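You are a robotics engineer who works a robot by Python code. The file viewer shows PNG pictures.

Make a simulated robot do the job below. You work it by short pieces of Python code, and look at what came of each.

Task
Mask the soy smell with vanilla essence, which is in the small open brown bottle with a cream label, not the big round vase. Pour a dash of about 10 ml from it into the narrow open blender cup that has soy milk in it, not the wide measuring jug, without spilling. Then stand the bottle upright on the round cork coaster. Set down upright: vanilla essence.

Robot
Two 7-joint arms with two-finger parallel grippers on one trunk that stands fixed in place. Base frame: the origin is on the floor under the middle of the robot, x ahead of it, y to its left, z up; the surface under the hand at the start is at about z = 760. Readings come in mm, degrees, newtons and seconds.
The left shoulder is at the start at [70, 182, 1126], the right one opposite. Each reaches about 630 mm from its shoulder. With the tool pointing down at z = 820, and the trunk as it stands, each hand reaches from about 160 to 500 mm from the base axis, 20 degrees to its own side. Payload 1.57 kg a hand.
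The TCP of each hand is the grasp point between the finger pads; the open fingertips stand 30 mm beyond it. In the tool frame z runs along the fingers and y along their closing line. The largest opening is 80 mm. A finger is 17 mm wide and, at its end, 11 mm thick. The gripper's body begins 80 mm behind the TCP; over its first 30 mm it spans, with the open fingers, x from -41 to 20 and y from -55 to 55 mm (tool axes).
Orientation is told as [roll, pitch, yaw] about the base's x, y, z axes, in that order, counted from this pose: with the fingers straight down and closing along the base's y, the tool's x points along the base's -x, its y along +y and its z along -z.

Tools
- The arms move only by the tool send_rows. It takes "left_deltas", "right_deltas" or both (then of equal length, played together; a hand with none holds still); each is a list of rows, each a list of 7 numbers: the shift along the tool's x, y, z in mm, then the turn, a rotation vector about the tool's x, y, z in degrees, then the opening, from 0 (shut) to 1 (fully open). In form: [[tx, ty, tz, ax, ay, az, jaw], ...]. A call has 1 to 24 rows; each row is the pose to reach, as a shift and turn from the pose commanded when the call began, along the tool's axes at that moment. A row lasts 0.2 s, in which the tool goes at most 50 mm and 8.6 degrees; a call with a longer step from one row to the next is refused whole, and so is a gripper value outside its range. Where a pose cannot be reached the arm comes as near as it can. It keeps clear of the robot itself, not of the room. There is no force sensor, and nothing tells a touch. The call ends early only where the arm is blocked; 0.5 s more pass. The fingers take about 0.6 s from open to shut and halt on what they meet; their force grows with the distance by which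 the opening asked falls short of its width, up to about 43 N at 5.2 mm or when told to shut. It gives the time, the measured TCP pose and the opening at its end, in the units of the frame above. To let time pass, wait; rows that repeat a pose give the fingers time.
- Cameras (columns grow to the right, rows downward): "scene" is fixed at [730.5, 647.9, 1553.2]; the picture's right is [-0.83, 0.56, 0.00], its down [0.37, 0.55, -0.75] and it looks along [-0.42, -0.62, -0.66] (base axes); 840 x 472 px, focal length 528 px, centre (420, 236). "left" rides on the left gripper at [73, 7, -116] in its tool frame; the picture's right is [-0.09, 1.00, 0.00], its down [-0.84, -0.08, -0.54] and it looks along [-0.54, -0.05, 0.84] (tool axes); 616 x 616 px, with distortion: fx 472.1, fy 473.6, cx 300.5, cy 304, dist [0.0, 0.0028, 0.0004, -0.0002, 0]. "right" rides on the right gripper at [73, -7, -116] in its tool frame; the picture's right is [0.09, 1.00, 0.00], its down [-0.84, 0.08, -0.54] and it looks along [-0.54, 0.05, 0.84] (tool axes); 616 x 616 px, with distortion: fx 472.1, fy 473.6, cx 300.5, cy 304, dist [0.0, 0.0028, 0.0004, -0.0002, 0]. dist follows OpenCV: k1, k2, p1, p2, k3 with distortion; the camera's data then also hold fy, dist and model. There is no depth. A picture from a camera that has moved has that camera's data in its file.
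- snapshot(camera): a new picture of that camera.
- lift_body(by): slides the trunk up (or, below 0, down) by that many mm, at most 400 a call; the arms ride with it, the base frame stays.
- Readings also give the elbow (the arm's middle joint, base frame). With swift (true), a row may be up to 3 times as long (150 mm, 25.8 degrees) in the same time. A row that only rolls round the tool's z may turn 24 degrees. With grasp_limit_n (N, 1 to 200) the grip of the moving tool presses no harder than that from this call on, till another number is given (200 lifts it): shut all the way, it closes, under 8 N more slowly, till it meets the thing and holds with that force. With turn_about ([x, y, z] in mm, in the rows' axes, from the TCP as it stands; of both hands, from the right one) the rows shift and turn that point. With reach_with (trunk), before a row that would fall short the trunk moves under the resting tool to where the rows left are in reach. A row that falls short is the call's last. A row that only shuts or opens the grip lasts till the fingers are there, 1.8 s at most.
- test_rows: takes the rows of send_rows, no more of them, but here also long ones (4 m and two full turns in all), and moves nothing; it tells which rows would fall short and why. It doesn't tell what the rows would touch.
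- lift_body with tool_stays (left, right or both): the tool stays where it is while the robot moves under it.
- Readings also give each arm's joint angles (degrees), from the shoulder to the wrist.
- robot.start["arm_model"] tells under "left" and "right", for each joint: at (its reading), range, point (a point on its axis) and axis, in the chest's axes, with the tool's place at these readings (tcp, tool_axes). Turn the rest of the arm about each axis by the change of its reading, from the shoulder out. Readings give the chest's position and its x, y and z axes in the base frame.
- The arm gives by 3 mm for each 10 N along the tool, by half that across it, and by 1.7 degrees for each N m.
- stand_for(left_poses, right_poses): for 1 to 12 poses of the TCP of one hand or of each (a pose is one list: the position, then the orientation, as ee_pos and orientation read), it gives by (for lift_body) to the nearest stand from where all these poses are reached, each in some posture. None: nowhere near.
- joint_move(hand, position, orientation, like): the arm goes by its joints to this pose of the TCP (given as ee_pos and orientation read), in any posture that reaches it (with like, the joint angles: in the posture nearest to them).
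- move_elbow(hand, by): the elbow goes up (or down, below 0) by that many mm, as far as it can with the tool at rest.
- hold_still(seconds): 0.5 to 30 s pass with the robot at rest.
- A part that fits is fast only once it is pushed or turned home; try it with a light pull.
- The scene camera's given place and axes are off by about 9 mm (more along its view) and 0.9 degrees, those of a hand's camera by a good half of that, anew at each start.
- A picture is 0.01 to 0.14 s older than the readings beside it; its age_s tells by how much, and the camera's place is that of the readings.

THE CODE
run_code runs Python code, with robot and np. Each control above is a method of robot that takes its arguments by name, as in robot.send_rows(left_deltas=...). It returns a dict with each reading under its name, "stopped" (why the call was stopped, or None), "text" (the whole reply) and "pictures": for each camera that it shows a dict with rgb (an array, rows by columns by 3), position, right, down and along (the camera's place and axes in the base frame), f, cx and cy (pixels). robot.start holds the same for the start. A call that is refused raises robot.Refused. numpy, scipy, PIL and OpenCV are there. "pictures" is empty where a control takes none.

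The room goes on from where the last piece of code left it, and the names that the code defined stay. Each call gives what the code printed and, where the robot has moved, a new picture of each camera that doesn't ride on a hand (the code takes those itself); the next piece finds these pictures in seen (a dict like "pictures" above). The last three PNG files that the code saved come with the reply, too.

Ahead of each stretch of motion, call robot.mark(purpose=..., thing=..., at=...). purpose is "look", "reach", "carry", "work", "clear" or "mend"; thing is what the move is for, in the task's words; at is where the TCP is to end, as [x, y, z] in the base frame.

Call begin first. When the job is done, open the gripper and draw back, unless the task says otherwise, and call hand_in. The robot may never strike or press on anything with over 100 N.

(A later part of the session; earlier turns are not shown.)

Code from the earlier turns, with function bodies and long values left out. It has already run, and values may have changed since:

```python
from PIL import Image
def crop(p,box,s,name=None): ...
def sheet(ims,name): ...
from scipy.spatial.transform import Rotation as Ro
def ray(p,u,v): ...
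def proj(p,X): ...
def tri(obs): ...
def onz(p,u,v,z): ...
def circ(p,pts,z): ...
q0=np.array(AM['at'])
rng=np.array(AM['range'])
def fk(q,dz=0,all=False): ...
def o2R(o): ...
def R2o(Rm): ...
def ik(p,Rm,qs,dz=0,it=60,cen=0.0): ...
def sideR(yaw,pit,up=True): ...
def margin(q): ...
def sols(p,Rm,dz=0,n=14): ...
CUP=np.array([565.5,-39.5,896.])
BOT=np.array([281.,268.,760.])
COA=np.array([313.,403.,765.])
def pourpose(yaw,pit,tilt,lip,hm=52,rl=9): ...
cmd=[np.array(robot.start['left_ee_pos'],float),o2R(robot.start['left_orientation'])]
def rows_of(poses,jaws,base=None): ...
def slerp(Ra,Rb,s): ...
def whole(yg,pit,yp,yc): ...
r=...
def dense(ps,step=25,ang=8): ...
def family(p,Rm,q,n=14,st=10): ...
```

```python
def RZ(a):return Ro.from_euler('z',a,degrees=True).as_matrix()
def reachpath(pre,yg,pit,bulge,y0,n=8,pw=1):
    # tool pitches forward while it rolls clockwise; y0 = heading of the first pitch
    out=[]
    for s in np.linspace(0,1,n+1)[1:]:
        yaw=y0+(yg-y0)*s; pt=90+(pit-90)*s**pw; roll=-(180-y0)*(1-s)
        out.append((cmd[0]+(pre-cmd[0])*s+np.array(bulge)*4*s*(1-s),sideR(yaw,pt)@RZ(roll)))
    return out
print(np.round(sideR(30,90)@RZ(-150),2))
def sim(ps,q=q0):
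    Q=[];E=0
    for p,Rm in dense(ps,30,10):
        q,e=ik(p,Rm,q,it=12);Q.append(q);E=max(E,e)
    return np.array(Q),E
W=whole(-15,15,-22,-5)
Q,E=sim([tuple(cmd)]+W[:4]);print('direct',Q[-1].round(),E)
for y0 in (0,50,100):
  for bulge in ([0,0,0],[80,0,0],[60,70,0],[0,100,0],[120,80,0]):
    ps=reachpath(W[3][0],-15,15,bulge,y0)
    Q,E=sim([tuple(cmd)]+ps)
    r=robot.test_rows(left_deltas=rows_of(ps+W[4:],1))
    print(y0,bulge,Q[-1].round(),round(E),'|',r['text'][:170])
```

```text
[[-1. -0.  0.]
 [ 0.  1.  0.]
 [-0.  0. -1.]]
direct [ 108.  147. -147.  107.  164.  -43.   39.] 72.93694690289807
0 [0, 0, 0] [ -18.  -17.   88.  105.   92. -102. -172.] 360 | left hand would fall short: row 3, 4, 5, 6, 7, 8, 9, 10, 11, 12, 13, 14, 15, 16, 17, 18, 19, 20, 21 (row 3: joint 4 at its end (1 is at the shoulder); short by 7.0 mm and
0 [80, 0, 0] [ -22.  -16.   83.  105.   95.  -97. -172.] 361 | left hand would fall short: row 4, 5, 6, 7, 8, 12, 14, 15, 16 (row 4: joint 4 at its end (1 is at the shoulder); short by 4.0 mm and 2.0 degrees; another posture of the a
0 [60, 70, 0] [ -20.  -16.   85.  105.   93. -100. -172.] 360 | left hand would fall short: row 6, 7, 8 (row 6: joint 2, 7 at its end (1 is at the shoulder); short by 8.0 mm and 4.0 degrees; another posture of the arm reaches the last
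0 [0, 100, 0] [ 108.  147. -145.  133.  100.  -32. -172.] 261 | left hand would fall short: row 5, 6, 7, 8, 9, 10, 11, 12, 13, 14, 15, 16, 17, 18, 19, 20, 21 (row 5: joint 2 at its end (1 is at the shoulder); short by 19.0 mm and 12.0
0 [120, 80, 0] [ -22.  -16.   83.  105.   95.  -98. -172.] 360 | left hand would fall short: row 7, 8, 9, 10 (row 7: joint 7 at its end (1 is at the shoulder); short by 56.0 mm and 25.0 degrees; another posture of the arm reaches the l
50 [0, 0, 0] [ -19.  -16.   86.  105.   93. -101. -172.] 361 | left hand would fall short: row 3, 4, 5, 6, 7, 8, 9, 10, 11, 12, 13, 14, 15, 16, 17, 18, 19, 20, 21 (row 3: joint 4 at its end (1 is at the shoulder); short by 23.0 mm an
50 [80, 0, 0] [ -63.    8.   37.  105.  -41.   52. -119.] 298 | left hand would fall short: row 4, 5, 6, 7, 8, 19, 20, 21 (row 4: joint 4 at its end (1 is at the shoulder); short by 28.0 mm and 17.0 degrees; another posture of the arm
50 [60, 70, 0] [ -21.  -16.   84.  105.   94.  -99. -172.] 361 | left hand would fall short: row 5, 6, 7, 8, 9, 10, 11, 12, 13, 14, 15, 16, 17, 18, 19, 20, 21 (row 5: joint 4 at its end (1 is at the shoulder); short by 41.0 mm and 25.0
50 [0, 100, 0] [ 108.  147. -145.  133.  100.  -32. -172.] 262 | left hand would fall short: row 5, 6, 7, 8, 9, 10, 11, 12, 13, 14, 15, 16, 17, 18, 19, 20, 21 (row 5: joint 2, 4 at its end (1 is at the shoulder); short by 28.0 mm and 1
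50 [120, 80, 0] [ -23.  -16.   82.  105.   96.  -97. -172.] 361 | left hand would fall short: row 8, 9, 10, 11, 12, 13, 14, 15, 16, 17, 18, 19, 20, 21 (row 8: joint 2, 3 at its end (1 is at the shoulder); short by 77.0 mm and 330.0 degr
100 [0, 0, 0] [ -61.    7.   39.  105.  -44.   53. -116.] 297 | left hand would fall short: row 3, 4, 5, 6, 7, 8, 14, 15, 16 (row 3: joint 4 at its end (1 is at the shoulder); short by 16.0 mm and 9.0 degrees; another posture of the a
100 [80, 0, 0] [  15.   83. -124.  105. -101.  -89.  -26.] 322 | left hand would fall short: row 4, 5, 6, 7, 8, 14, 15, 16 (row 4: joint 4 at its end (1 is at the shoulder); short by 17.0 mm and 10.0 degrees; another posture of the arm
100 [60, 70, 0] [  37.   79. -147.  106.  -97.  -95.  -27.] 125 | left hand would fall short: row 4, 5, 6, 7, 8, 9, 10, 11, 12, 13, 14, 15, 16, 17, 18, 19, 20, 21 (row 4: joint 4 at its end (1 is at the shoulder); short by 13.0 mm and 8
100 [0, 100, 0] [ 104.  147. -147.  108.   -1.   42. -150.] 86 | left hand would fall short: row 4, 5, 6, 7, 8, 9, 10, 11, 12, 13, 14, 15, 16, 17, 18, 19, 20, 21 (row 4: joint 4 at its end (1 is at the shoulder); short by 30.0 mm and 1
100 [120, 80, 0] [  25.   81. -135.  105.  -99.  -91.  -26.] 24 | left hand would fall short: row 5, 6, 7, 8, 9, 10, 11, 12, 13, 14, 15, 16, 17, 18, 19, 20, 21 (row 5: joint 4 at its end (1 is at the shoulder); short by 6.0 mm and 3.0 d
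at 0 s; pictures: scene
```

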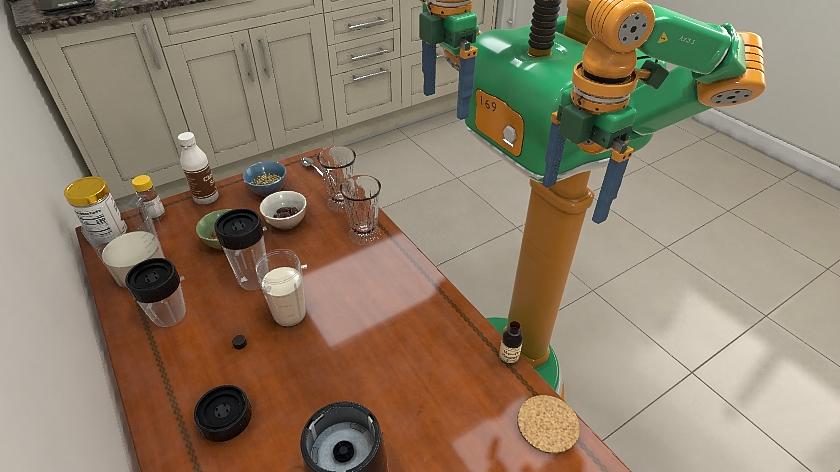

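```python
import time
def reachpath2(pre,yg,pit,bulge,y0,pw,n=8):
    Rg=sideR(yg,pit);w0=cmd[0]-210*cmd[1][:,2];w1=pre-210*Rg[:,2];out=[]
    for s in np.linspace(0,1,n+1)[1:]:
        yaw=y0+(yg-y0)*s; pt=pit+(90-pit)*(1-s)**pw; roll=-(180-y0)*(1-s)
        Rm=sideR(yaw,pt)@RZ(roll)
        out.append((w0+(w1-w0)*s+np.array(bulge)*4*s*(1-s)+210*Rm[:,2],Rm))
    return out
res=[];t0=time.time()
for y0 in (20,60,100):
  for bulge in ([0,80,0],[50,60,0],[0,130,0],[70,110,0],[110,50,0]):
   for pw in (0.7,1.2):
    ps=reachpath2(W[3][0],-15,15,bulge,y0,pw)
    Q,E=sim([tuple(cmd)]+ps)
    r=robot.test_rows(left_deltas=rows_of(ps+W[4:],1))
    pp=np.array([cmd[0]]+[p for p,_ in ps])
    print(y0,bulge,pw,Q[-1].round(),round(E),'len',np.linalg.norm(np.diff(pp,axis=0),axis=1).sum().round(),'|',r['text'][10:150])
print(time.time()-t0)
```

```text
20 [0, 80, 0] 0.7 [ 109.  147. -144.  132.  100.  -32. -172.] 260 len 422.0 | would fall short: row 6, 7, 8, 9, 10, 11, 12, 13, 14, 15, 16, 17, 18, 19, 20, 21 (row 6: joint 2, 7 at its end (1 is at the shoulder); short
20 [0, 80, 0] 1.2 [ 108.  147. -145.  133.   99.  -32. -172.] 260 len 412.0 | would fall short: row 6, 7, 8, 9, 10, 11, 12, 13, 14, 15, 16, 17, 18, 19, 20, 21 (row 6: joint 2, 7 at its end (1 is at the shoulder); short
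20 [50, 60, 0] 0.7 [ -24.  -16.   81.  104.   97.  -95. -172.] 365 len 416.0 | would fall short: row 8, 19, 20, 21 (row 8: joint 2, 3 at its end (1 is at the shoulder); short by 48.0 mm and 313.0 degrees; another postur
20 [50, 60, 0] 1.2 [ -20.  -16.   85.  105.   93. -100. -172.] 360 len 427.0 | would fall short: row 8, 9, 10, 11, 12, 13, 14, 15, 16, 17, 18, 19, 20, 21 (row 8: joint 2, 3 at its end (1 is at the shoulder); short by 70
20 [0, 130, 0] 0.7 [ 109.  147. -144.  132.   99.  -33. -172.] 258 len 492.0 | would fall short: row 6, 7, 8, 19, 20, 21 (row 6: joint 2, 7 at its end (1 is at the shoulder); short by 22.0 mm and 12.0 degrees; another p
20 [0, 130, 0] 1.2 [ 109.  147. -144.  133.   99.  -33. -172.] 258 len 480.0 | would fall short: row 6, 7, 8, 9, 10, 11, 12, 13, 14, 15, 16, 17, 18, 19, 20, 21 (row 6: joint 2, 7 at its end (1 is at the shoulder); short
20 [70, 110, 0] 0.7 [ -24.  -16.   81.  104.   96.  -96. -172.] 364 len 490.0 | would fall short: row 6, 7, 8, 19, 20, 21 (row 6: joint 7 at its end (1 is at the shoulder); short by 3.0 mm and 2.0 degrees; another postur
20 [70, 110, 0] 1.2 [ -19.  -16.   86.  105.   92. -101. -172.] 359 len 501.0 | would fall short: row 6, 7, 8, 9, 10, 11, 12, 13, 14, 15, 16, 17, 18 (row 6: joint 2, 7 at its end (1 is at the shoulder); short by 11.0 mm 
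20 [110, 50, 0] 0.7 [ -26.  -15.   78.  104.   98.  -93. -172.] 366 len 462.0 | would fall short: row 8, 9, 10, 11, 12, 13, 14, 15, 16, 17, 18, 19, 20, 21 (row 8: joint 2, 3 at its end (1 is at the shoulder); short by 64
20 [110, 50, 0] 1.2 [ -21.  -16.   84.  105.   94.  -99. -172.] 360 len 488.0 | would fall short: row 8, 9, 10, 11, 12, 13, 14, 15, 16, 17, 18, 19, 20, 21 (row 8: joint 2, 3 at its end (1 is at the shoulder); short by 88
60 [0, 80, 0] 0.7 [ 109.  147. -144.  132.   99.  -33. -172.] 259 len 469.0 | would fall short: row 8, 9, 10, 11, 12, 13, 14, 15, 16, 17, 18, 19, 20, 21 (row 8: joint 2, 3, 7 at its end (1 is at the shoulder); short by
60 [0, 80, 0] 1.2 [ 109.  147. -144.  132.   99.  -32. -172.] 259 len 475.0 | would fall short: row 8, 9, 10, 11, 12, 13, 14, 15, 16, 17, 18, 19, 20, 21 (row 8: joint 2, 3 at its end (1 is at the shoulder); short by 76
60 [50, 60, 0] 0.7 [ 105.  147. -147.  108.   -4.   42. -148.] 77 len 454.0 | would fall short: row 8, 19, 20, 21 (row 8: joint 2, 3 at its end (1 is at the shoulder); short by 62.0 mm and 319.0 degrees; another postur
60 [50, 60, 0] 1.2 [ 105.  147. -147.  108.   -4.   42. -148.] 77 len 474.0 | would fall short: row 8, 9, 10, 11, 12, 13, 14, 15, 16, 17, 18, 19, 20, 21 (row 8: joint 2, 3 at its end (1 is at the shoulder); short by 81
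60 [0, 130, 0] 0.7 [ 109.  147. -144.  132.   99.  -33. -172.] 257 len 545.0 | would fall short: row 6, 7, 8, 9, 10, 11, 12, 13, 14, 15, 16, 17, 18, 19, 20, 21 (row 6: joint 2, 7 at its end (1 is at the shoulder); short
60 [0, 130, 0] 1.2 [ 109.  147. -144.  132.   99.  -32. -172.] 259 len 551.0 | would fall short: row 6, 7, 8 (row 6: joint 2, 7 at its end (1 is at the shoulder); short by 31.0 mm and 14.0 degrees; another posture of th
60 [70, 110, 0] 0.7 [ 102.  147. -147.  108.    6.   42. -156.] 90 len 533.0 | would fall short: row 8, 9, 10, 11, 12, 13, 14, 15, 16, 17, 18, 19, 20, 21 (row 8: joint 2, 3, 4 at its end (1 is at the shoulder); short by
60 [70, 110, 0] 1.2 [ 105.  147. -147.  108.   -3.   42. -149.] 78 len 557.0 | would fall short: row 8, 9, 10, 11, 12, 13, 14, 15, 16, 17, 18, 19, 20, 21 (row 8: joint 2, 3, 7 at its end (1 is at the shoulder); short by
60 [110, 50, 0] 0.7 [ -65.   12.   34.  105.  -34.   49. -123.] 206 len 487.0 | would fall short: row 8, 9, 10, 11, 12, 13, 14, 15, 16, 17, 18, 19, 20, 21 (row 8: joint 2, 3 at its end (1 is at the shoulder); short by 75
60 [110, 50, 0] 1.2 [ 105.  147. -147.  108.   -4.   42. -148.] 77 len 520.0 | would fall short: row 8, 9, 10, 11, 12, 13, 14, 15, 16, 17, 18, 19, 20, 21 (row 8: joint 2, 3 at its end (1 is at the shoulder); short by 97
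100 [0, 80, 0] 0.7 [ 104.  147. -147.  108.    1.   42. -152.] 82 len 519.0 | would fall short: row 8, 9, 10, 11, 12, 13, 14, 15, 16, 17, 18, 19, 20, 21 (row 8: joint 2, 3, 7 at its end (1 is at the shoulder); short by
100 [0, 80, 0] 1.2 [ 105.  147. -147.  108.   -2.   42. -150.] 78 len 541.0 | would fall short: row 8, 9, 10, 11, 12, 13, 14, 15, 16, 17, 18, 19, 20, 21 (row 8: joint 2, 3, 7 at its end (1 is at the shoulder); short by
100 [50, 60, 0] 0.7 [ 105.  147. -147.  108.   -4.   42. -148.] 77 len 491.0 | would fall short: row 8, 9, 10, 11, 12, 13, 14, 15, 16, 17, 18, 19, 20, 21 (row 8: joint 2, 3 at its end (1 is at the shoulder); short by 75
100 [50, 60, 0] 1.2 [ 105.  147. -147.  108.   -3.   42. -149.] 78 len 523.0 | would fall short: row 8, 9, 10, 11, 12, 13, 14, 15, 16, 17, 18, 19, 20, 21 (row 8: joint 2, 3, 7 at its end (1 is at the shoulder); short by
100 [0, 130, 0] 0.7 [ 109.  147. -144.  132.   99.  -33. -172.] 258 len 597.0 | would fall short: row 6, 8, 9, 10, 11, 12, 13, 14, 15, 16, 17, 18, 19, 20, 21 (row 6: joint 7 at its end (1 is at the shoulder); short by 12
100 [0, 130, 0] 1.2 [ 103.  147. -147.  108.    4.   42. -155.] 87 len 623.0 | would fall short: row 8, 9, 10, 11, 12, 13, 14, 15, 16, 17, 18, 19, 20, 21 (row 8: joint 2, 3, 7 at its end (1 is at the shoulder); short by
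100 [70, 110, 0] 0.7 [ 105.  147. -147.  108.   -4.   42. -149.] 77 len 572.0 | would fall short: row 8, 9, 10, 11, 12, 13, 14, 15, 16, 17, 18, 19, 20, 21 (row 8: joint 2, 3 at its end (1 is at the shoulder); short by 90
100 [70, 110, 0] 1.2 [ 105.  147. -147.  108.   -3.   42. -149.] 77 len 609.0 | would fall short: row 8, 9, 10, 11, 12, 13, 14, 15, 16, 17, 18, 19, 20, 21 (row 8: joint 2, 7 at its end (1 is at the shoulder); short by 11
100 [110, 50, 0] 0.7 [ 106.  147. -147.  108.   -6.   42. -147.] 75 len 509.0 | would fall short: row 8, 9, 10, 11, 12, 13, 14, 15, 16, 17, 18, 19, 20, 21 (row 8: joint 3 at its end (1 is at the shoulder); short by 89.0 
100 [110, 50, 0] 1.2 [  35.   79. -147.  105.  -97.  -93.  -27.] 9 len 549.0 | would fall short: row 8 (row 8: joint 4 at its end (1 is at the shoulder); short by 95.0 mm and 294.0 degrees; another posture of the arm re
41.16616654396057
at 0 s; pictures: scene
```

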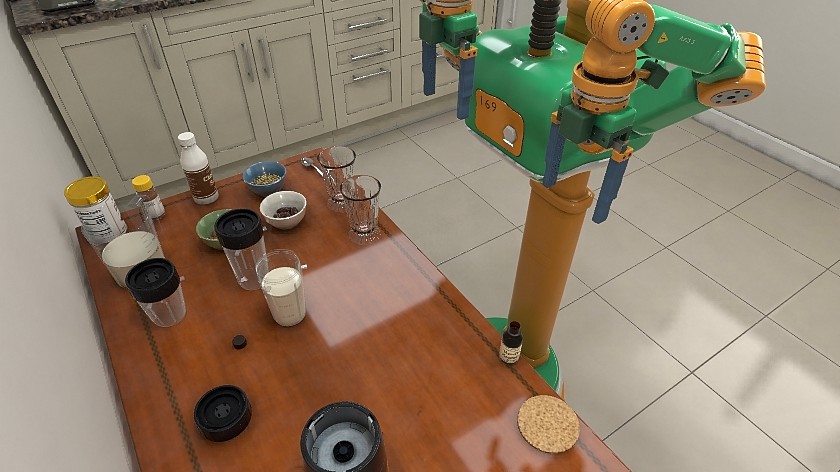

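```python
def job(yg,pit,yp,yc,pre):
    Rg=sideR(yg,pit);g=BOT+[0,0,38]
    ps=[(np.array(pre,float),Rg),(g,Rg),(g+[20,-10,70],Rg),(np.array([450,120,930.]),sideR((yg+yp)/2,pit))]
    for t in (25,50,75,100,60,25):ps.append(pourpose(yp,pit,t,CUP+[0,8,25+max(0,60-t)*1.3]))
    ps+=[(np.array([450,150,930.]),sideR((yc+yp)/2,pit)),(COA+[0,0,90],sideR(yc,pit)),(COA+[0,0,38],sideR(yc,pit)),(COA+[0,0,98]-sideR(yc,pit)[:,2]*70,sideR(yc,pit))]
    return ps
for yg,pit,pre in [(-30,15,[245,290,940]),(-40,15,[250,295,940]),(-15,15,[250,280,940])]:
    ps=job(yg,pit,-25,-15,pre);D=dense(ps,40,12)
    for name,qs in [('1',[-22,80,-80,94,-111,-85,-17]),('1f',[-22,80,-80,94,69,85,163]),('2',[-42,-1,57,94,117,-79,73])]:
        for qp in family(*ps[0],qs)[::2]:
            q=qp.copy();Q=[];E=0
            for p,Rm in D:
                q,e=ik(p,Rm,q,it=15);Q.append(q);E=max(E,e)
            Q=np.array(Q);m=np.minimum(Q-rng[:,0],rng[:,1]-Q).min(0)
            path=np.array([fk(q0+(qp-q0)*s)[0] for s in np.linspace(0,1,15)]);u=path[-1]-path[0];u/=np.linalg.norm(u)
            dev=np.linalg.norm(np.cross(path-path[0],u),axis=1).max()
            print(yg,name,qp.round(),'marg',m.round(),'err',round(E),'step',abs(np.diff(Q,axis=0)).max().round(),'dev',dev.round(),'zmin',path[:,2].min().round(),'elb',fk(qp,0,True)[2][3].round())
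```

```text
-30 1 [  65.  126. -126.  120. -153.  -47.   24.] marg [83. 18.  0. 20. 11. 31. 44.] err 19 step 21.0 dev 334.0 zmin 940.0 elb [ -39.  367. 1164.]
-30 1 [  40.  119. -115.  120. -134.  -57.    7.] marg [88. 19.  0. 20. 30. 32. 42.] err 0 step 15.0 dev 329.0 zmin 940.0 elb [   8.  382. 1187.]
-30 1 [  11.  115.  -97.  120. -122.  -68.   -3.] marg [70. 29. 33. 20. 42. 31. 24.] err 0 step 19.0 dev 316.0 zmin 940.0 elb [  55.  389. 1197.]
-30 1 [ -20.  115.  -78.  120. -113.  -81.   -9.] marg [30. 31. 49. 20. 39. 28. 16.] err 0 step 25.0 dev 300.0 zmin 940.0 elb [ 101.  388. 1195.]
-30 1 [ -51.  121.  -61.  120. -105.  -96.  -15.] marg [ 0.  0. 76. 20.  0. 19. 39.] err 49 step 32.0 dev 281.0 zmin 940.0 elb [ 151.  378. 1179.]
-30 1f [-20. 115. -78. 120.  67.  81. 171.] marg [46. 31. 44. 20.  0. 32.  0.] err 89 step 23.0 dev 188.0 zmin 898.0 elb [ 101.  388. 1195.]
-30 1f [-51. 121. -61. 120.  75.  96. 165.] marg [ 9. 26. 45. 20.  0. 19.  0.] err 89 step 29.0 dev 182.0 zmin 881.0 elb [ 151.  378. 1180.]
-30 2 [-58.  19.  58. 120. 127. -63.  97.] marg [ 8.  0. 89. 20. 32. 48. 13.] err 35 step 24.0 dev 84.0 zmin 940.0 elb [ -92.  270. 1010.]
-30 2 [-37.   8.  68. 120. 111. -84. 110.] marg [29.  0. 79. 20. 51. 31. 33.] err 15 step 15.0 dev 61.0 zmin 940.0 elb [-50. 233. 951.]
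-30 2 [ -13.    2.   82.  120.   99. -109.  116.] marg [34.  0. 65. 20. 51.  6. 33.] err 15 step 15.0 dev 38.0 zmin 940.0 elb [ 23. 210. 915.]
-40 1 [  57.  118. -117.  109. -157.  -57.   30.] marg [82. 18.  0. 21.  7. 31. 44.] err 0 step 18.0 dev 340.0 zmin 940.0 elb [  -6.  383. 1165.]
-40 1 [  29.  114. -101.  109. -141.  -64.   16.] marg [93. 25. 19. 21. 23. 34. 32.] err 0 step 24.0 dev 330.0 zmin 940.0 elb [  34.  390. 1185.]
-40 1 [  -2.  113.  -83.  109. -129.  -74.    6.] marg [64. 29. 35. 21. 28. 31. 24.] err 0 step 36.0 dev 315.0 zmin 940.0 elb [  76.  390. 1193.]
-40 1 [ -33.  117.  -65.  109. -118.  -86.   -2.] marg [26.  0. 76. 21.  0. 29. 39.] err 49 step 26.0 dev 298.0 zmin 940.0 elb [ 123.  384. 1191.]
-40 1 [ -62.  126.  -54.  109. -107. -103.   -9.] marg [ 0.  0. 76. 21.  0. 12. 39.] err 49 step 34.0 dev 277.0 zmin 940.0 elb [ 178.  368. 1170.]
-40 1f [-52. 123. -57. 110.  69.  96. 172.] marg [ 0. 24. 23. 21.  2. 17.  0.] err 83 step 35.0 dev 205.0 zmin 893.0 elb [ 159.  375. 1180.]
-40 2 [-54.  30.  56. 109. 131. -72.  94.] marg [12.  0. 91. 20. 30. 43. 10.] err 39 step 31.0 dev 72.0 zmin 940.0 elb [ -68.  305. 1011.]
-40 2 [-32.  19.  66. 110. 114. -92. 107.] marg [34.  0. 80. 20. 50. 23. 33.] err 15 step 15.0 dev 50.0 zmin 940.0 elb [-28. 270. 953.]
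-15 1 [  79.  140. -138.  135. -146.  -28.   12.] marg [ 0.  0.  0.  0.  0. 31. 92.] err 456 step 50.0 dev 321.0 zmin 940.0 elb [ -87.  333. 1140.]
-15 1 [  64.  128. -135.  135. -123.  -40.   -9.] marg [85. 18.  0.  9. 41. 30. 44.] err 5 step 26.0 dev 327.0 zmin 940.0 elb [ -47.  362. 1168.]
-15 1 [  38.  117. -122.  135. -109.  -57.  -19.] marg [89. 20.  2.  9. 47. 33. 41.] err 0 step 15.0 dev 320.0 zmin 940.0 elb [   9.  383. 1186.]
-15 1 [   9.  112. -102.  135. -103.  -71.  -24.] marg [67. 29. 35.  9. 53. 31. 23.] err 0 step 17.0 dev 305.0 zmin 940.0 elb [  57.  391. 1188.]
-15 1 [-22. 112. -79. 135. -98. -83. -26.] marg [ 0. 31. 55.  9. 25. 23. 13.] err 0 step 25.0 dev 287.0 zmin 940.0 elb [  98.  391. 1184.]
-15 1 [-52. 117. -59. 135. -94. -97. -28.] marg [ 7. 30. 64.  9. 50. 18. 10.] err 0 step 20.0 dev 268.0 zmin 940.0 elb [ 143.  384. 1169.]
-15 1f [  52.  122. -130.  135.   65.   49.  165.] marg [85. 21.  0.  9.  0. 30.  0.] err 80 step 17.0 dev 177.0 zmin 909.0 elb [ -19.  374. 1179.]
-15 1f [  24.  114. -112.  135.   74.   64.  158.] marg [90. 26.  9.  9.  1. 35.  0.] err 81 step 15.0 dev 154.0 zmin 898.0 elb [  34.  389. 1188.]
-15 1f [ -6. 112. -90. 135.  80.  76. 155.] marg [55. 31. 43.  9.  2. 32.  0.] err 88 step 20.0 dev 146.0 zmin 889.0 elb [  77.  392. 1187.]
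-15 1f [-37. 114. -68. 135.  84.  89. 153.] marg [10. 31. 57.  9.  0. 26.  0.] err 94 step 27.0 dev 144.0 zmin 877.0 elb [ 119.  389. 1178.]
-15 2 [-61.   4.  53. 135. 116. -48. 104.] marg [ 5.  0. 87.  9. 40. 43. 22.] err 25 step 17.0 dev 97.0 zmin 940.0 elb [-111.  216. 1010.]
-15 2 [-40.  -8.  66. 135. 102. -71. 114.] marg [26.  0. 80.  9. 51. 36. 33.] err 15 step 15.0 dev 76.0 zmin 940.0 elb [-64. 172. 954.]
-15 2 [-17. -14.  83. 135.  94. -96. 117.] marg [34.  0. 64.  9. 51. 19. 33.] err 15 step 15.0 dev 53.0 zmin 940.0 elb [ 10. 149. 919.]
at 0 s; pictures: none, as the robot has not moved
```

```python
def rows_of(poses,jaws,base=None):
    p0,Rb=base or cmd
    if np.isscalar(jaws):jaws=[jaws]*len(poses)
    out=[];prev=np.zeros(3)
    for (p,Rm),j in zip(poses,jaws):
        v=np.degrees(Ro.from_matrix(Rb.T@Rm).as_rotvec());n=np.linalg.norm(v)
        if n>1e-6:
            v2=v*(n-360)/n
            if np.linalg.norm(v2-prev)<np.linalg.norm(v-prev):v=v2
        prev=v;out.append([*map(float,Rb.T@(p-p0)),*map(float,v),float(j)])
    return out
for yg,pit,yp in [(-30,15,-25),(-30,15,-45),(-30,25,-45),(-30,10,-10)]:
  ps=job(yg,pit,yp,-15,[245,290,900])
  for qs in ([-37,8,68,120,111,-84,110],[-55,19,58,120,127,-63,97],[11,115,-97,120,-122,-68,-3]):
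    qp,e=ik(*ps[0],qs)
    way=[fk(q0+(qp-q0)*s) for s in np.linspace(0,1,9)[1:]]
    Q,E=sim([tuple(cmd)]+way)
    Q2,E2=sim(ps[:8],qp)
    r=robot.test_rows(left_deltas=rows_of(way+ps[1:],1))
    print(yg,pit,yp,qp.round(),'sim',Q[-1].round(),round(E),'pour',Q2[-1].round(),round(E2),'\n    ',r['text'][10:210])
```

```text
-30 15 -25 [-35.   6.  64. 112. 107. -85. 100.] sim [ 103.  141. -141.  112.  164.  -45.   57.] 9 pour [ 28. -23.   5.  58. -35.   6.  91.] 15 
     would fall short: row 12, 14, 15 (row 12: the arm would meet the robot's body; short by 89.0 mm and 14.0 degrees; another posture of the arm reaches the last pose; with reach_with the robot looks for 
-30 15 -25 [-52.  17.  51. 112. 124. -65.  90.] sim [ 103.  141. -141.  112.  164.  -45.   57.] 23 pour [ 28. -23.   9.  58. -55.   7. 108.] 34 
     would fall short: row 12, 15 (row 12: the arm would meet the robot's body; short by 67.0 mm and 11.0 degrees; another posture of the arm reaches the last pose; with reach_with the robot looks for a pl
-30 15 -25 [  12.  104. -100.  112. -120.  -69.   -6.] sim [ -66.  114.  -44.  112. -102.  -93.  -16.] 0 pour [  69.    5. -115.   58.  -33.  -58. -147.] 0 
     is in reach
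-30 15 -45 [-35.   6.  64. 112. 107. -85. 100.] sim [ 103.  141. -141.  112.  164.  -45.   57.] 9 pour [ 40. -13.   6.  43.  97. -27. -32.] 0 
     is in reach
-30 15 -45 [-52.  17.  51. 112. 124. -65.  90.] sim [ 103.  141. -141.  112.  164.  -45.   57.] 23 pour [ 39. -10.  -2.  43. 106. -24. -34.] 0 
     is in reach
-30 15 -45 [  12.  104. -100.  112. -120.  -69.   -6.] sim [ -66.  114.  -44.  112. -102.  -93.  -16.] 0 pour [  40.  -15.   11.   44.  -89.   29. -172.] 136 
     is in reach
-30 25 -45 [-38.   9.  63. 121. 101. -82. 110.] sim [  89.  136. -132.  121.  164.  -34.   62.] 4 pour [ 37.  -9. -18.  46.  -3.  11.  88.] 0 
     is in reach
-30 25 -45 [-59.  22.  53. 121. 117. -58. 101.] sim [  89.  136. -132.  121.  164.  -34.   62.] 11 pour [ 36. -13.  -8.  46. -34.  12. 108.] 0 
     is in reach
-30 25 -45 [  10.  113.  -94.  121. -119.  -56.   -5.] sim [-64. 126. -52. 121. -96. -93. -16.] 0 pour [  61.    7.  -96.   46.  -65.  -38. -135.] 0 
     would fall short: row 12, 13, 14, 15, 16, 17, 18 (row 12: joint 1, 2 at its end (1 is at the shoulder); short by 147.0 mm and 30.0 degrees; another posture of the arm reaches the last pose; with reach
-30 10 -10 [-33.   5.  63. 107. 111. -87.  95.] sim [ 109.  143. -144.  107.  164.  -51.   55.] 12 pour [ 29. -14. -26.  59. -92. -29. 172.] 99 
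     would fall short: row 12, 13, 14, 15, 16, 17, 18 (row 12: the arm would meet the robot's body; short by 160.0 mm and 34.0 degrees; another posture of the arm reaches the last pose; with reach_with the
-30 10 -10 [-49.  15.  50. 107. 127. -69.  85.] sim [ 109.  143. -144.  107.  164.  -51.   55.] 30 pour [ 29. -14. -26.  59. -92. -29. 172.] 99 
     would fall short: row 12, 13, 14, 15, 16, 17, 18 (row 12: the arm would meet the robot's body; short by 136.0 mm and 27.0 degrees; another posture of the arm reaches the last pose; with reach_with the
-30 10 -10 [  13.   99. -102.  107. -120.  -75.   -7.] sim [ -66.  107.  -39.  107. -107.  -92.  -14.] 3 pour [  66.    2. -110.   59.  -26.  -68. -158.] 0 
     is in reach
at 0 s; pictures: scene
```

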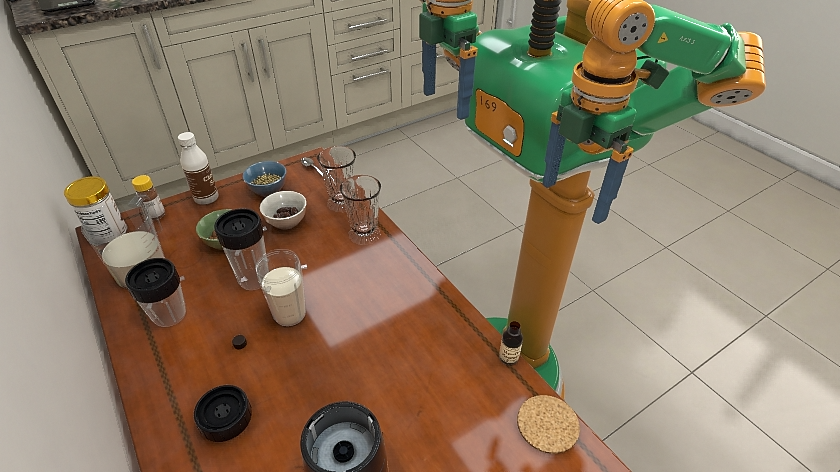

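```python
def job2(yg,pit,yp,yc,pre,off=(0,0,0),tmax=112):
    Rg=sideR(yg,pit);g=BOT+[0,0,38]
    ps=[(np.array(pre,float),Rg),(g,Rg),(g+[20,-10,70],Rg),(np.array([450,140,930.]),sideR((yg+yp)/2,pit))]
    for t in (25,50,75,95,tmax,60,25):ps.append(pourpose(yp,pit,t,CUP+off+[5,5,20+max(0,60-t)*1.3]))
    ps+=[(np.array([450,170,930.]),sideR((yc+yp)/2,pit)),(COA+[0,0,90],sideR(yc,pit)),(COA+[0,0,38],sideR(yc,pit)),(COA+[0,0,98]-sideR(yc,pit)[:,2]*70,sideR(yc,pit))]
    return ps
for yg,pit in [(-35,15),(-40,12)]:
 for yp in (-35,-42,-50,-58):
  o=[]
  for off in [(0,0,0),(12,-12,0),(-10,-10,-8),(10,10,20)]:
    ps=job2(yg,pit,yp,-25,[235,300,865],np.array(off))
    qp,e=ik(*ps[0],[-37,8,68,120,111,-84,110])
    way=[fk(q0+(qp-q0)*s) for s in np.linspace(0,1,9)[1:]]
    r=robot.test_rows(left_deltas=rows_of(way+ps[1:],1));o.append(r['text'][10:110])
  Q2,E2=sim(ps[:9],qp)
  print(yg,pit,yp,Q2[-1].round(),o)
```

```text
-35 15 -35 [ 38.  -4. -23.  51.  10.   7.  69.] ['is in reach', 'is in reach', 'is in reach', 'is in reach']
-35 15 -42 [ 42. -13.   6.  43. 102. -25. -46.] ['is in reach', 'is in reach', 'is in reach', 'is in reach']
-35 15 -50 [ 55. -11.  21.  21.  97. -39. -56.] ['would fall short: row 17 (row 17: the arm is stretched; short by 6.0 mm and 7.0 degrees; another pos', 'would fall short: row 13, 14, 15, 16, 17, 18, 19, 20, 21, 22 (row 13: the arm is stretched; short by', 'is in reach', 'is in reach']
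-35 15 -58 [ 65.  -7.  18.   2. 104. -48. -61.] ['would fall short: row 12, 13, 14, 15, 16, 17, 18 (row 12: the arm is stretched; short by 8.0 mm and ', 'would fall short: row 12, 13, 14, 15, 16, 17, 18 (row 12: the arm is stretched; short by 23.0 mm and', 'would fall short: row 13, 14, 15, 16, 17, 18 (row 13: the arm is stretched; short by 25.0 mm and 28.', 'would fall short: row 12, 13, 14, 15, 16, 17, 18 (row 12: the arm is stretched; short by 10.0 mm and']
-40 12 -35 [ 42.   3. -37.  52.  45.   8.  49.] ['is in reach', 'is in reach', 'is in reach', 'is in reach']
-40 12 -42 [ 43. -12.   7.  43.  95. -28. -40.] ['is in reach', 'would fall short: row 14, 17, 19, 20, 21, 22 (row 14: the arm is stretched; short by 7.0 mm and 17.0', 'is in reach', 'is in reach']
-40 12 -50 [ 60.  -8.  20.  11.  99. -41. -58.] ['would fall short: row 13, 14, 15, 16, 17, 18 (row 13: the arm is stretched; short by 6.0 mm and 5.0 ', 'would fall short: row 12, 13, 14, 15, 16, 17, 18 (row 12: the arm is stretched; short by 5.0 mm and ', 'would fall short: row 14, 17, 18 (row 14: the arm is stretched; short by 6.0 mm and 13.0 degrees; an', 'would fall short: row 13, 14, 15, 17, 18 (row 13: the arm is stretched; short by 5.0 mm and 5.0 degr']
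-40 12 -58 [ 53.  -7.   5.  29.  99. -45. -39.] ['would fall short: row 12, 13, 14, 15, 16, 17, 18 (row 12: the arm is stretched; short by 16.0 mm and', 'would fall short: row 12, 13, 14, 15, 16, 17, 18 (row 12: the arm is stretched; short by 32.0 mm and', 'would fall short: row 12, 13, 14, 15, 16, 17, 18 (row 12: the arm is stretched; short by 9.0 mm and ', 'would fall short: row 12, 13, 14, 15, 16, 17, 18 (row 12: the arm is stretched; short by 18.0 mm and']
at 0 s; pictures: scene
```

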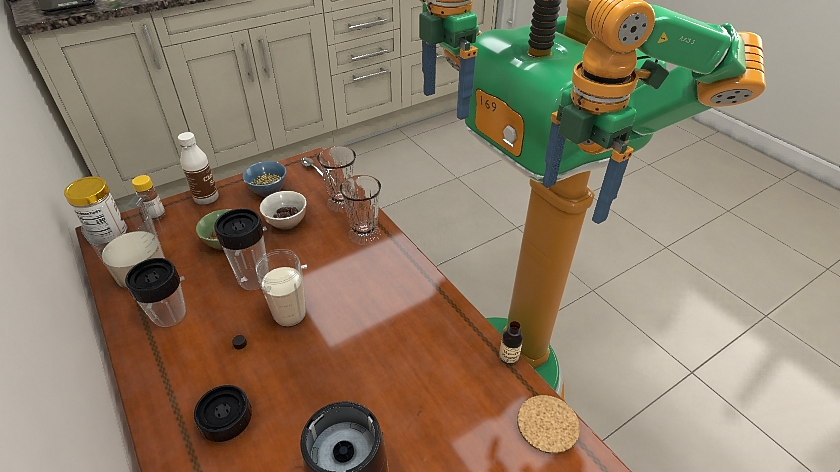

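```python
YG,PIT=-35,15
PRE=np.array([232,302,862.])
ps=job2(YG,PIT,-40,-25,PRE)
qp,e=ik(*ps[0],[-37,8,68,120,111,-84,110])
def ease(n,a=0.2):
    t=(np.arange(n)+.5)/n;v=np.minimum(1,np.minimum(t,1-t)/a+.15);return np.cumsum(v)/v.sum()
def reach(s,k):
    p,Rm=fk(q0+(qp-q0)*s);pa,Ra=fk(q0);pb,Rb=fk(qp)
    bul=p-(pa+(pb-pa)*s)
    Rm=Rm@slerp(Ra.T@cmd[1],Rb.T@ps[0][1],s)
    return cmd[0]+(PRE-cmd[0])*s+k*bul,Rm
def steps(poses,base=None):
    pp=[tuple(base or cmd)]+list(poses)
    return np.array([[np.linalg.norm(b[0]-a[0]),np.degrees(Ro.from_matrix(a[1].T@b[1]).magnitude())] for a,b in zip(pp[:-1],pp[1:])])
for k in (0,0.5,1):
    way=[reach(s,k) for s in ease(24,.15)]
    r1=robot.test_rows(left_deltas=rows_of(way,1))
    r2=robot.test_rows(left_deltas=rows_of([reach(s,k) for s in np.linspace(0,1,9)[1:]]+ps[1:],1))
    print(k,steps(way).max(0).round(1),r1['text'][:150],'|',r2['text'][:150])
print(np.array([p for p,_ in way]).round())
```

```text
0 [13.7  9. ] every row is in reach | left hand would fall short: row 9, 10, 11, 12, 13, 14, 15, 16, 17, 18, 19, 20 (row 9: joint 2, 3 at its end (1 is at the shoulder); short by 66.0 mm a
0.5 [16.7  9. ] every row is in reach | every row is in reach
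1 [20.8  9. ] every row is in reach | every row is in reach
[[ 255.  294. 1151.]
 [ 259.  294. 1144.]
 [ 266.  294. 1134.]
 [ 273.  293. 1122.]
 [ 279.  292. 1110.]
 [ 285.  291. 1099.]
 [ 290.  290. 1087.]
 [ 294.  289. 1075.]
 [ 297.  288. 1063.]
 [ 300.  288. 1052.]
 [ 302.  288. 1039.]
 [ 303.  289. 1027.]
 [ 304.  290. 1014.]
 [ 303.  292. 1001.]
 [ 301.  294.  987.]
 [ 297.  296.  972.]
 [ 293.  298.  957.]
 [ 286.  300.  942.]
 [ 278.  302.  925.]
 [ 268.  303.  909.]
 [ 257.  304.  891.]
 [ 245.  303.  877.]
 [ 237.  303.  867.]
 [ 232.  302.  862.]]
at 0 s; pictures: scene
```

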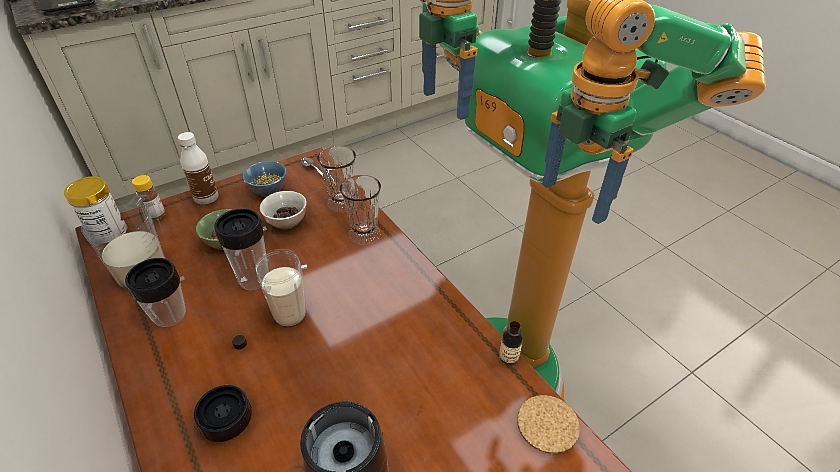

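```python
ss=np.linspace(0,1,201);pp=[reach(s,1) for s in ss]
st=steps(pp[1:],pp[0]);arc=np.r_[0,np.cumsum(st[:,1])];print(arc[-1])
way=[reach(np.interp(e*arc[-1],arc,ss),1) for e in ease(24,.12)]
print(steps(way).max(0))
LOG=[]
def go(poses,jaws,**kw):
    global cmd
    rows=rows_of(poses,jaws)
    r=robot.send_rows(left_deltas=rows,**kw)
    cmd=[np.array(poses[-1][0],float),poses[-1][1]]
    LOG.append(r)
    pe=np.array(r['left_ee_pos']);Re=o2R(r['left_orientation'])
    print('t',r['clock'],'stopped',r['stopped'],'pos',pe,'err',(pe-cmd[0]).round(1),np.degrees(Ro.from_matrix(Re@cmd[1].T).as_rotvec()).round(2),'gap',r['left_finger_gap'],'q',r['left_joint angles'],'elbow',r['left_elbow'],'chest',r['chest position'])
    return r
def snap(c):return robot.snapshot(camera=c)['pictures'][c]
t=robot.test_rows(left_deltas=rows_of(way,1));print(t['text'])
if 'every row' in t['text'] and steps(way)[:,1].max()<8.55:
    robot.mark(purpose='reach',thing='vanilla essence bottle',at=[281,268,798])
    r=go(way,1);print(r['text'])
    L1=snap('left');Image.fromarray(L1['rgb']).resize((1232,1232),Image.BICUBIC).save('left.png')
```

```text
157.1005094253387
[18.51833353  7.14466879]
every row is in reach
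t 5.7 stopped None pos [230.4 300.8 863.8] err [-1.6 -1.2  1.8] [0.05 0.21 0.01] gap 79.9 q [114.8, 141.9, -145.9, 96.7, 154.1, -57.9, 58.7] elbow [-71.3, 327.3, 1042.2] chest [0.7, 2.3, 1127.7]
clock: 5.7
left_ee_pos: [230.4, 300.8, 863.8]
left_orientation: [0.3, 74.8, 145.3]
left_finger_gap: 79.9
left_joint angles: [114.8, 141.9, -145.9, 96.7, 154.1, -57.9, 58.7]
left_elbow: [-71.3, 327.3, 1042.2]
right_ee_pos: [277.7, 32.1, 1187.7]
right_orientation: [0.1, 0.1, 0.0]
right_finger_gap: 80.3
right_joint angles: [143.4, -8.6, -91.3, 48.7, -40.9, 115.0, -111.8]
right_elbow: [195.9, -127.1, 1290.8]
left joints allow a turn about the tool's z of: [230.0, -110.0]
trunk travel left (down, up): [-763.0, 177.0]
chest position: [0.7, 2.3, 1127.7]
chest axes: [[1.0, 0.0, -0.0008], [0.0, 1.0, -0.002], [0.0008, 0.002, 1.0]]
at 6 s; pictures: scene, left.png
```

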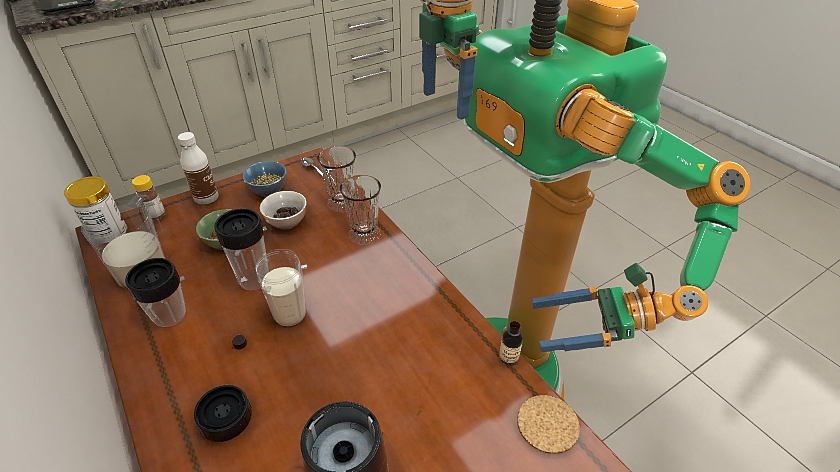

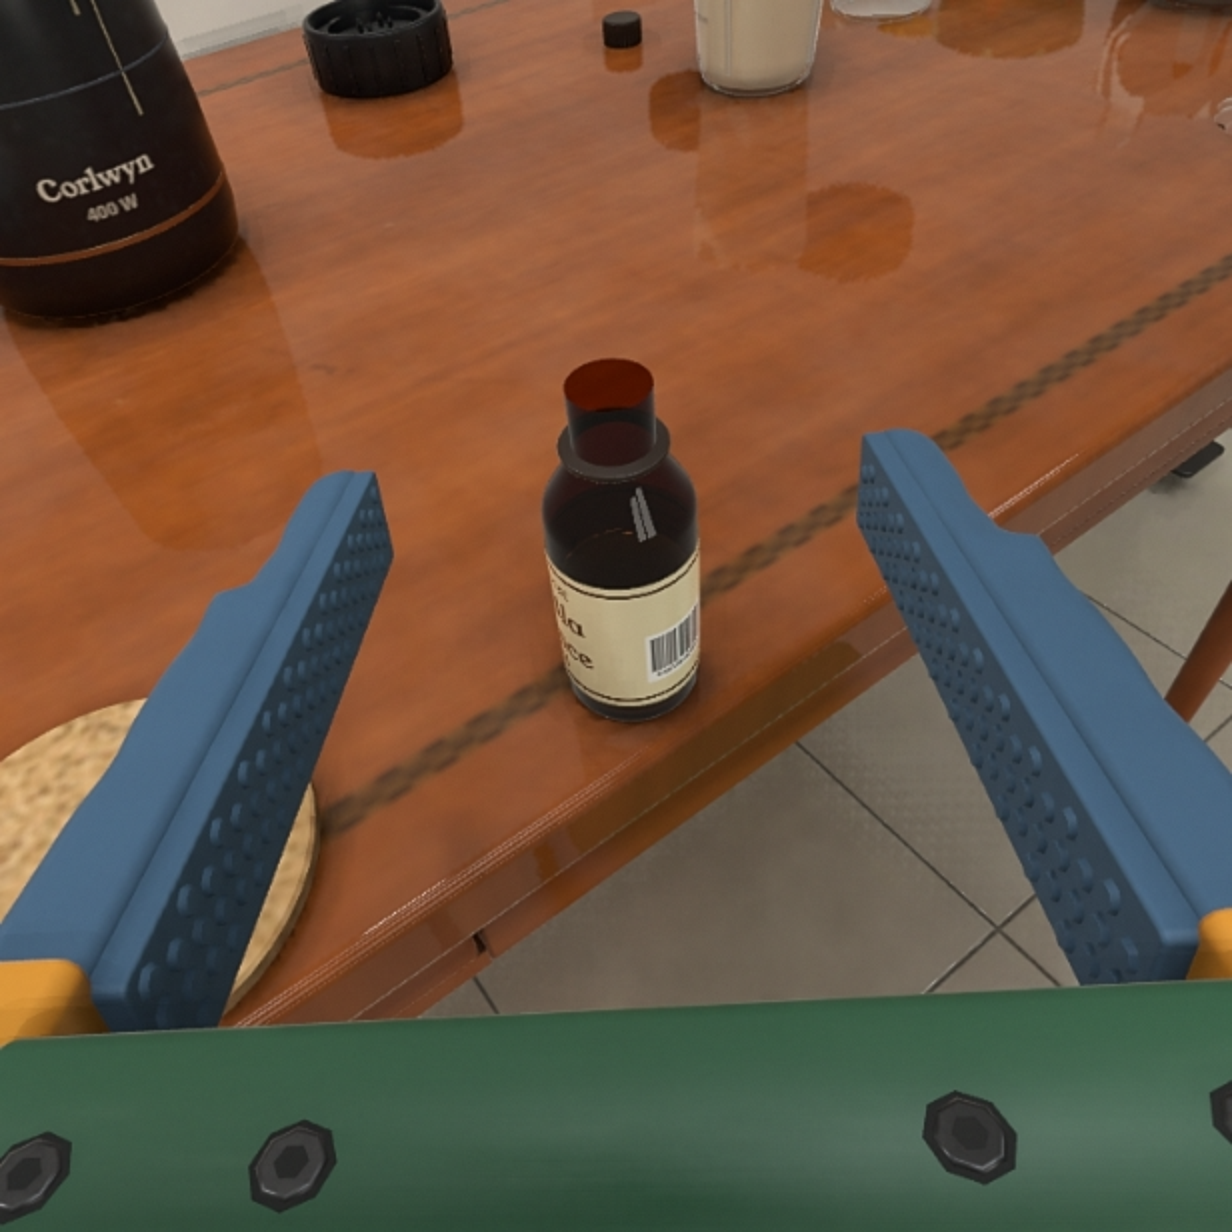

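```python
im=crop(L1,(255,170,370,370),7);a=np.asarray(im).astype(float)
b=Image.fromarray((255*np.clip(a/110,0,1)**.7).astype('uint8'));sheet([im,b],'a.png')
print({k:v for k,v in L1.items() if k!='rgb'})
for yp in (-25,-35,-40,-45):
    ps=job2(YG,PIT,yp,-25,PRE)
    print(yp,robot.test_rows(left_deltas=rows_of(ps[1:],1))['text'])
print(robot.test_rows(left_deltas=rows_of(dense(ps[:3],15,8)[1:],1))['text'])
```

```text
{'position': array([150.1, 349.6, 961.9]), 'right': array([-0.5909, -0.8018, -0.0891]), 'down': array([-0.5642,  0.4896, -0.6649]), 'along': array([ 0.5767, -0.3425, -0.7417]), 'f': 472.1, 'cx': 300.5, 'cy': 304.0, 'fy': 473.6, 'dist': array([ 0.    ,  0.0028,  0.0004, -0.0002,  0.    ]), 'model': 'radial', 'age_s': 0.038}
-25 left hand would fall short: row 1, 2, 3, 4, 5, 6, 7, 8, 9, 10, 11, 12 (row 1: joint 2, 3 at its end (1 is at the shoulder); short by 66.0 mm and 0.0 degrees; another posture of the arm reaches the last pose; with reach_with the robot looks for a place from which the rows are in reach)
-35 left hand would fall short: row 1, 2, 3, 4, 5, 6, 7, 8, 9, 10, 11, 12 (row 1: joint 2, 3 at its end (1 is at the shoulder); short by 66.0 mm and 0.0 degrees; another posture of the arm reaches the last pose; with reach_with the robot looks for a place from which the rows are in reach)
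-40 left hand would fall short: row 1, 2, 3, 4, 5, 6, 7, 8, 9, 10, 11, 12 (row 1: joint 2, 3 at its end (1 is at the shoulder); short by 66.0 mm and 0.0 degrees; another posture of the arm reaches the last pose; with reach_with the robot looks for a place from which the rows are in reach)
-45 left hand would fall short: row 1, 2, 3, 4, 5, 6, 7, 8, 9, 10, 11, 12 (row 1: joint 2, 3 at its end (1 is at the shoulder); short by 66.0 mm and 0.0 degrees; another posture of the arm reaches the last pose; with reach_with the robot looks for a place from which the rows are in reach)
left hand would fall short: row 2, 3, 4, 5, 6, 7, 8, 9, 10, 11 (row 2: joint 2, 3 at its end (1 is at the shoulder); short by 8.0 mm and 0.0 degrees; another posture of the arm reaches the last pose; with reach_with the robot looks for a place from which the rows are in reach)
at 6 s; pictures: scene, a.png
```

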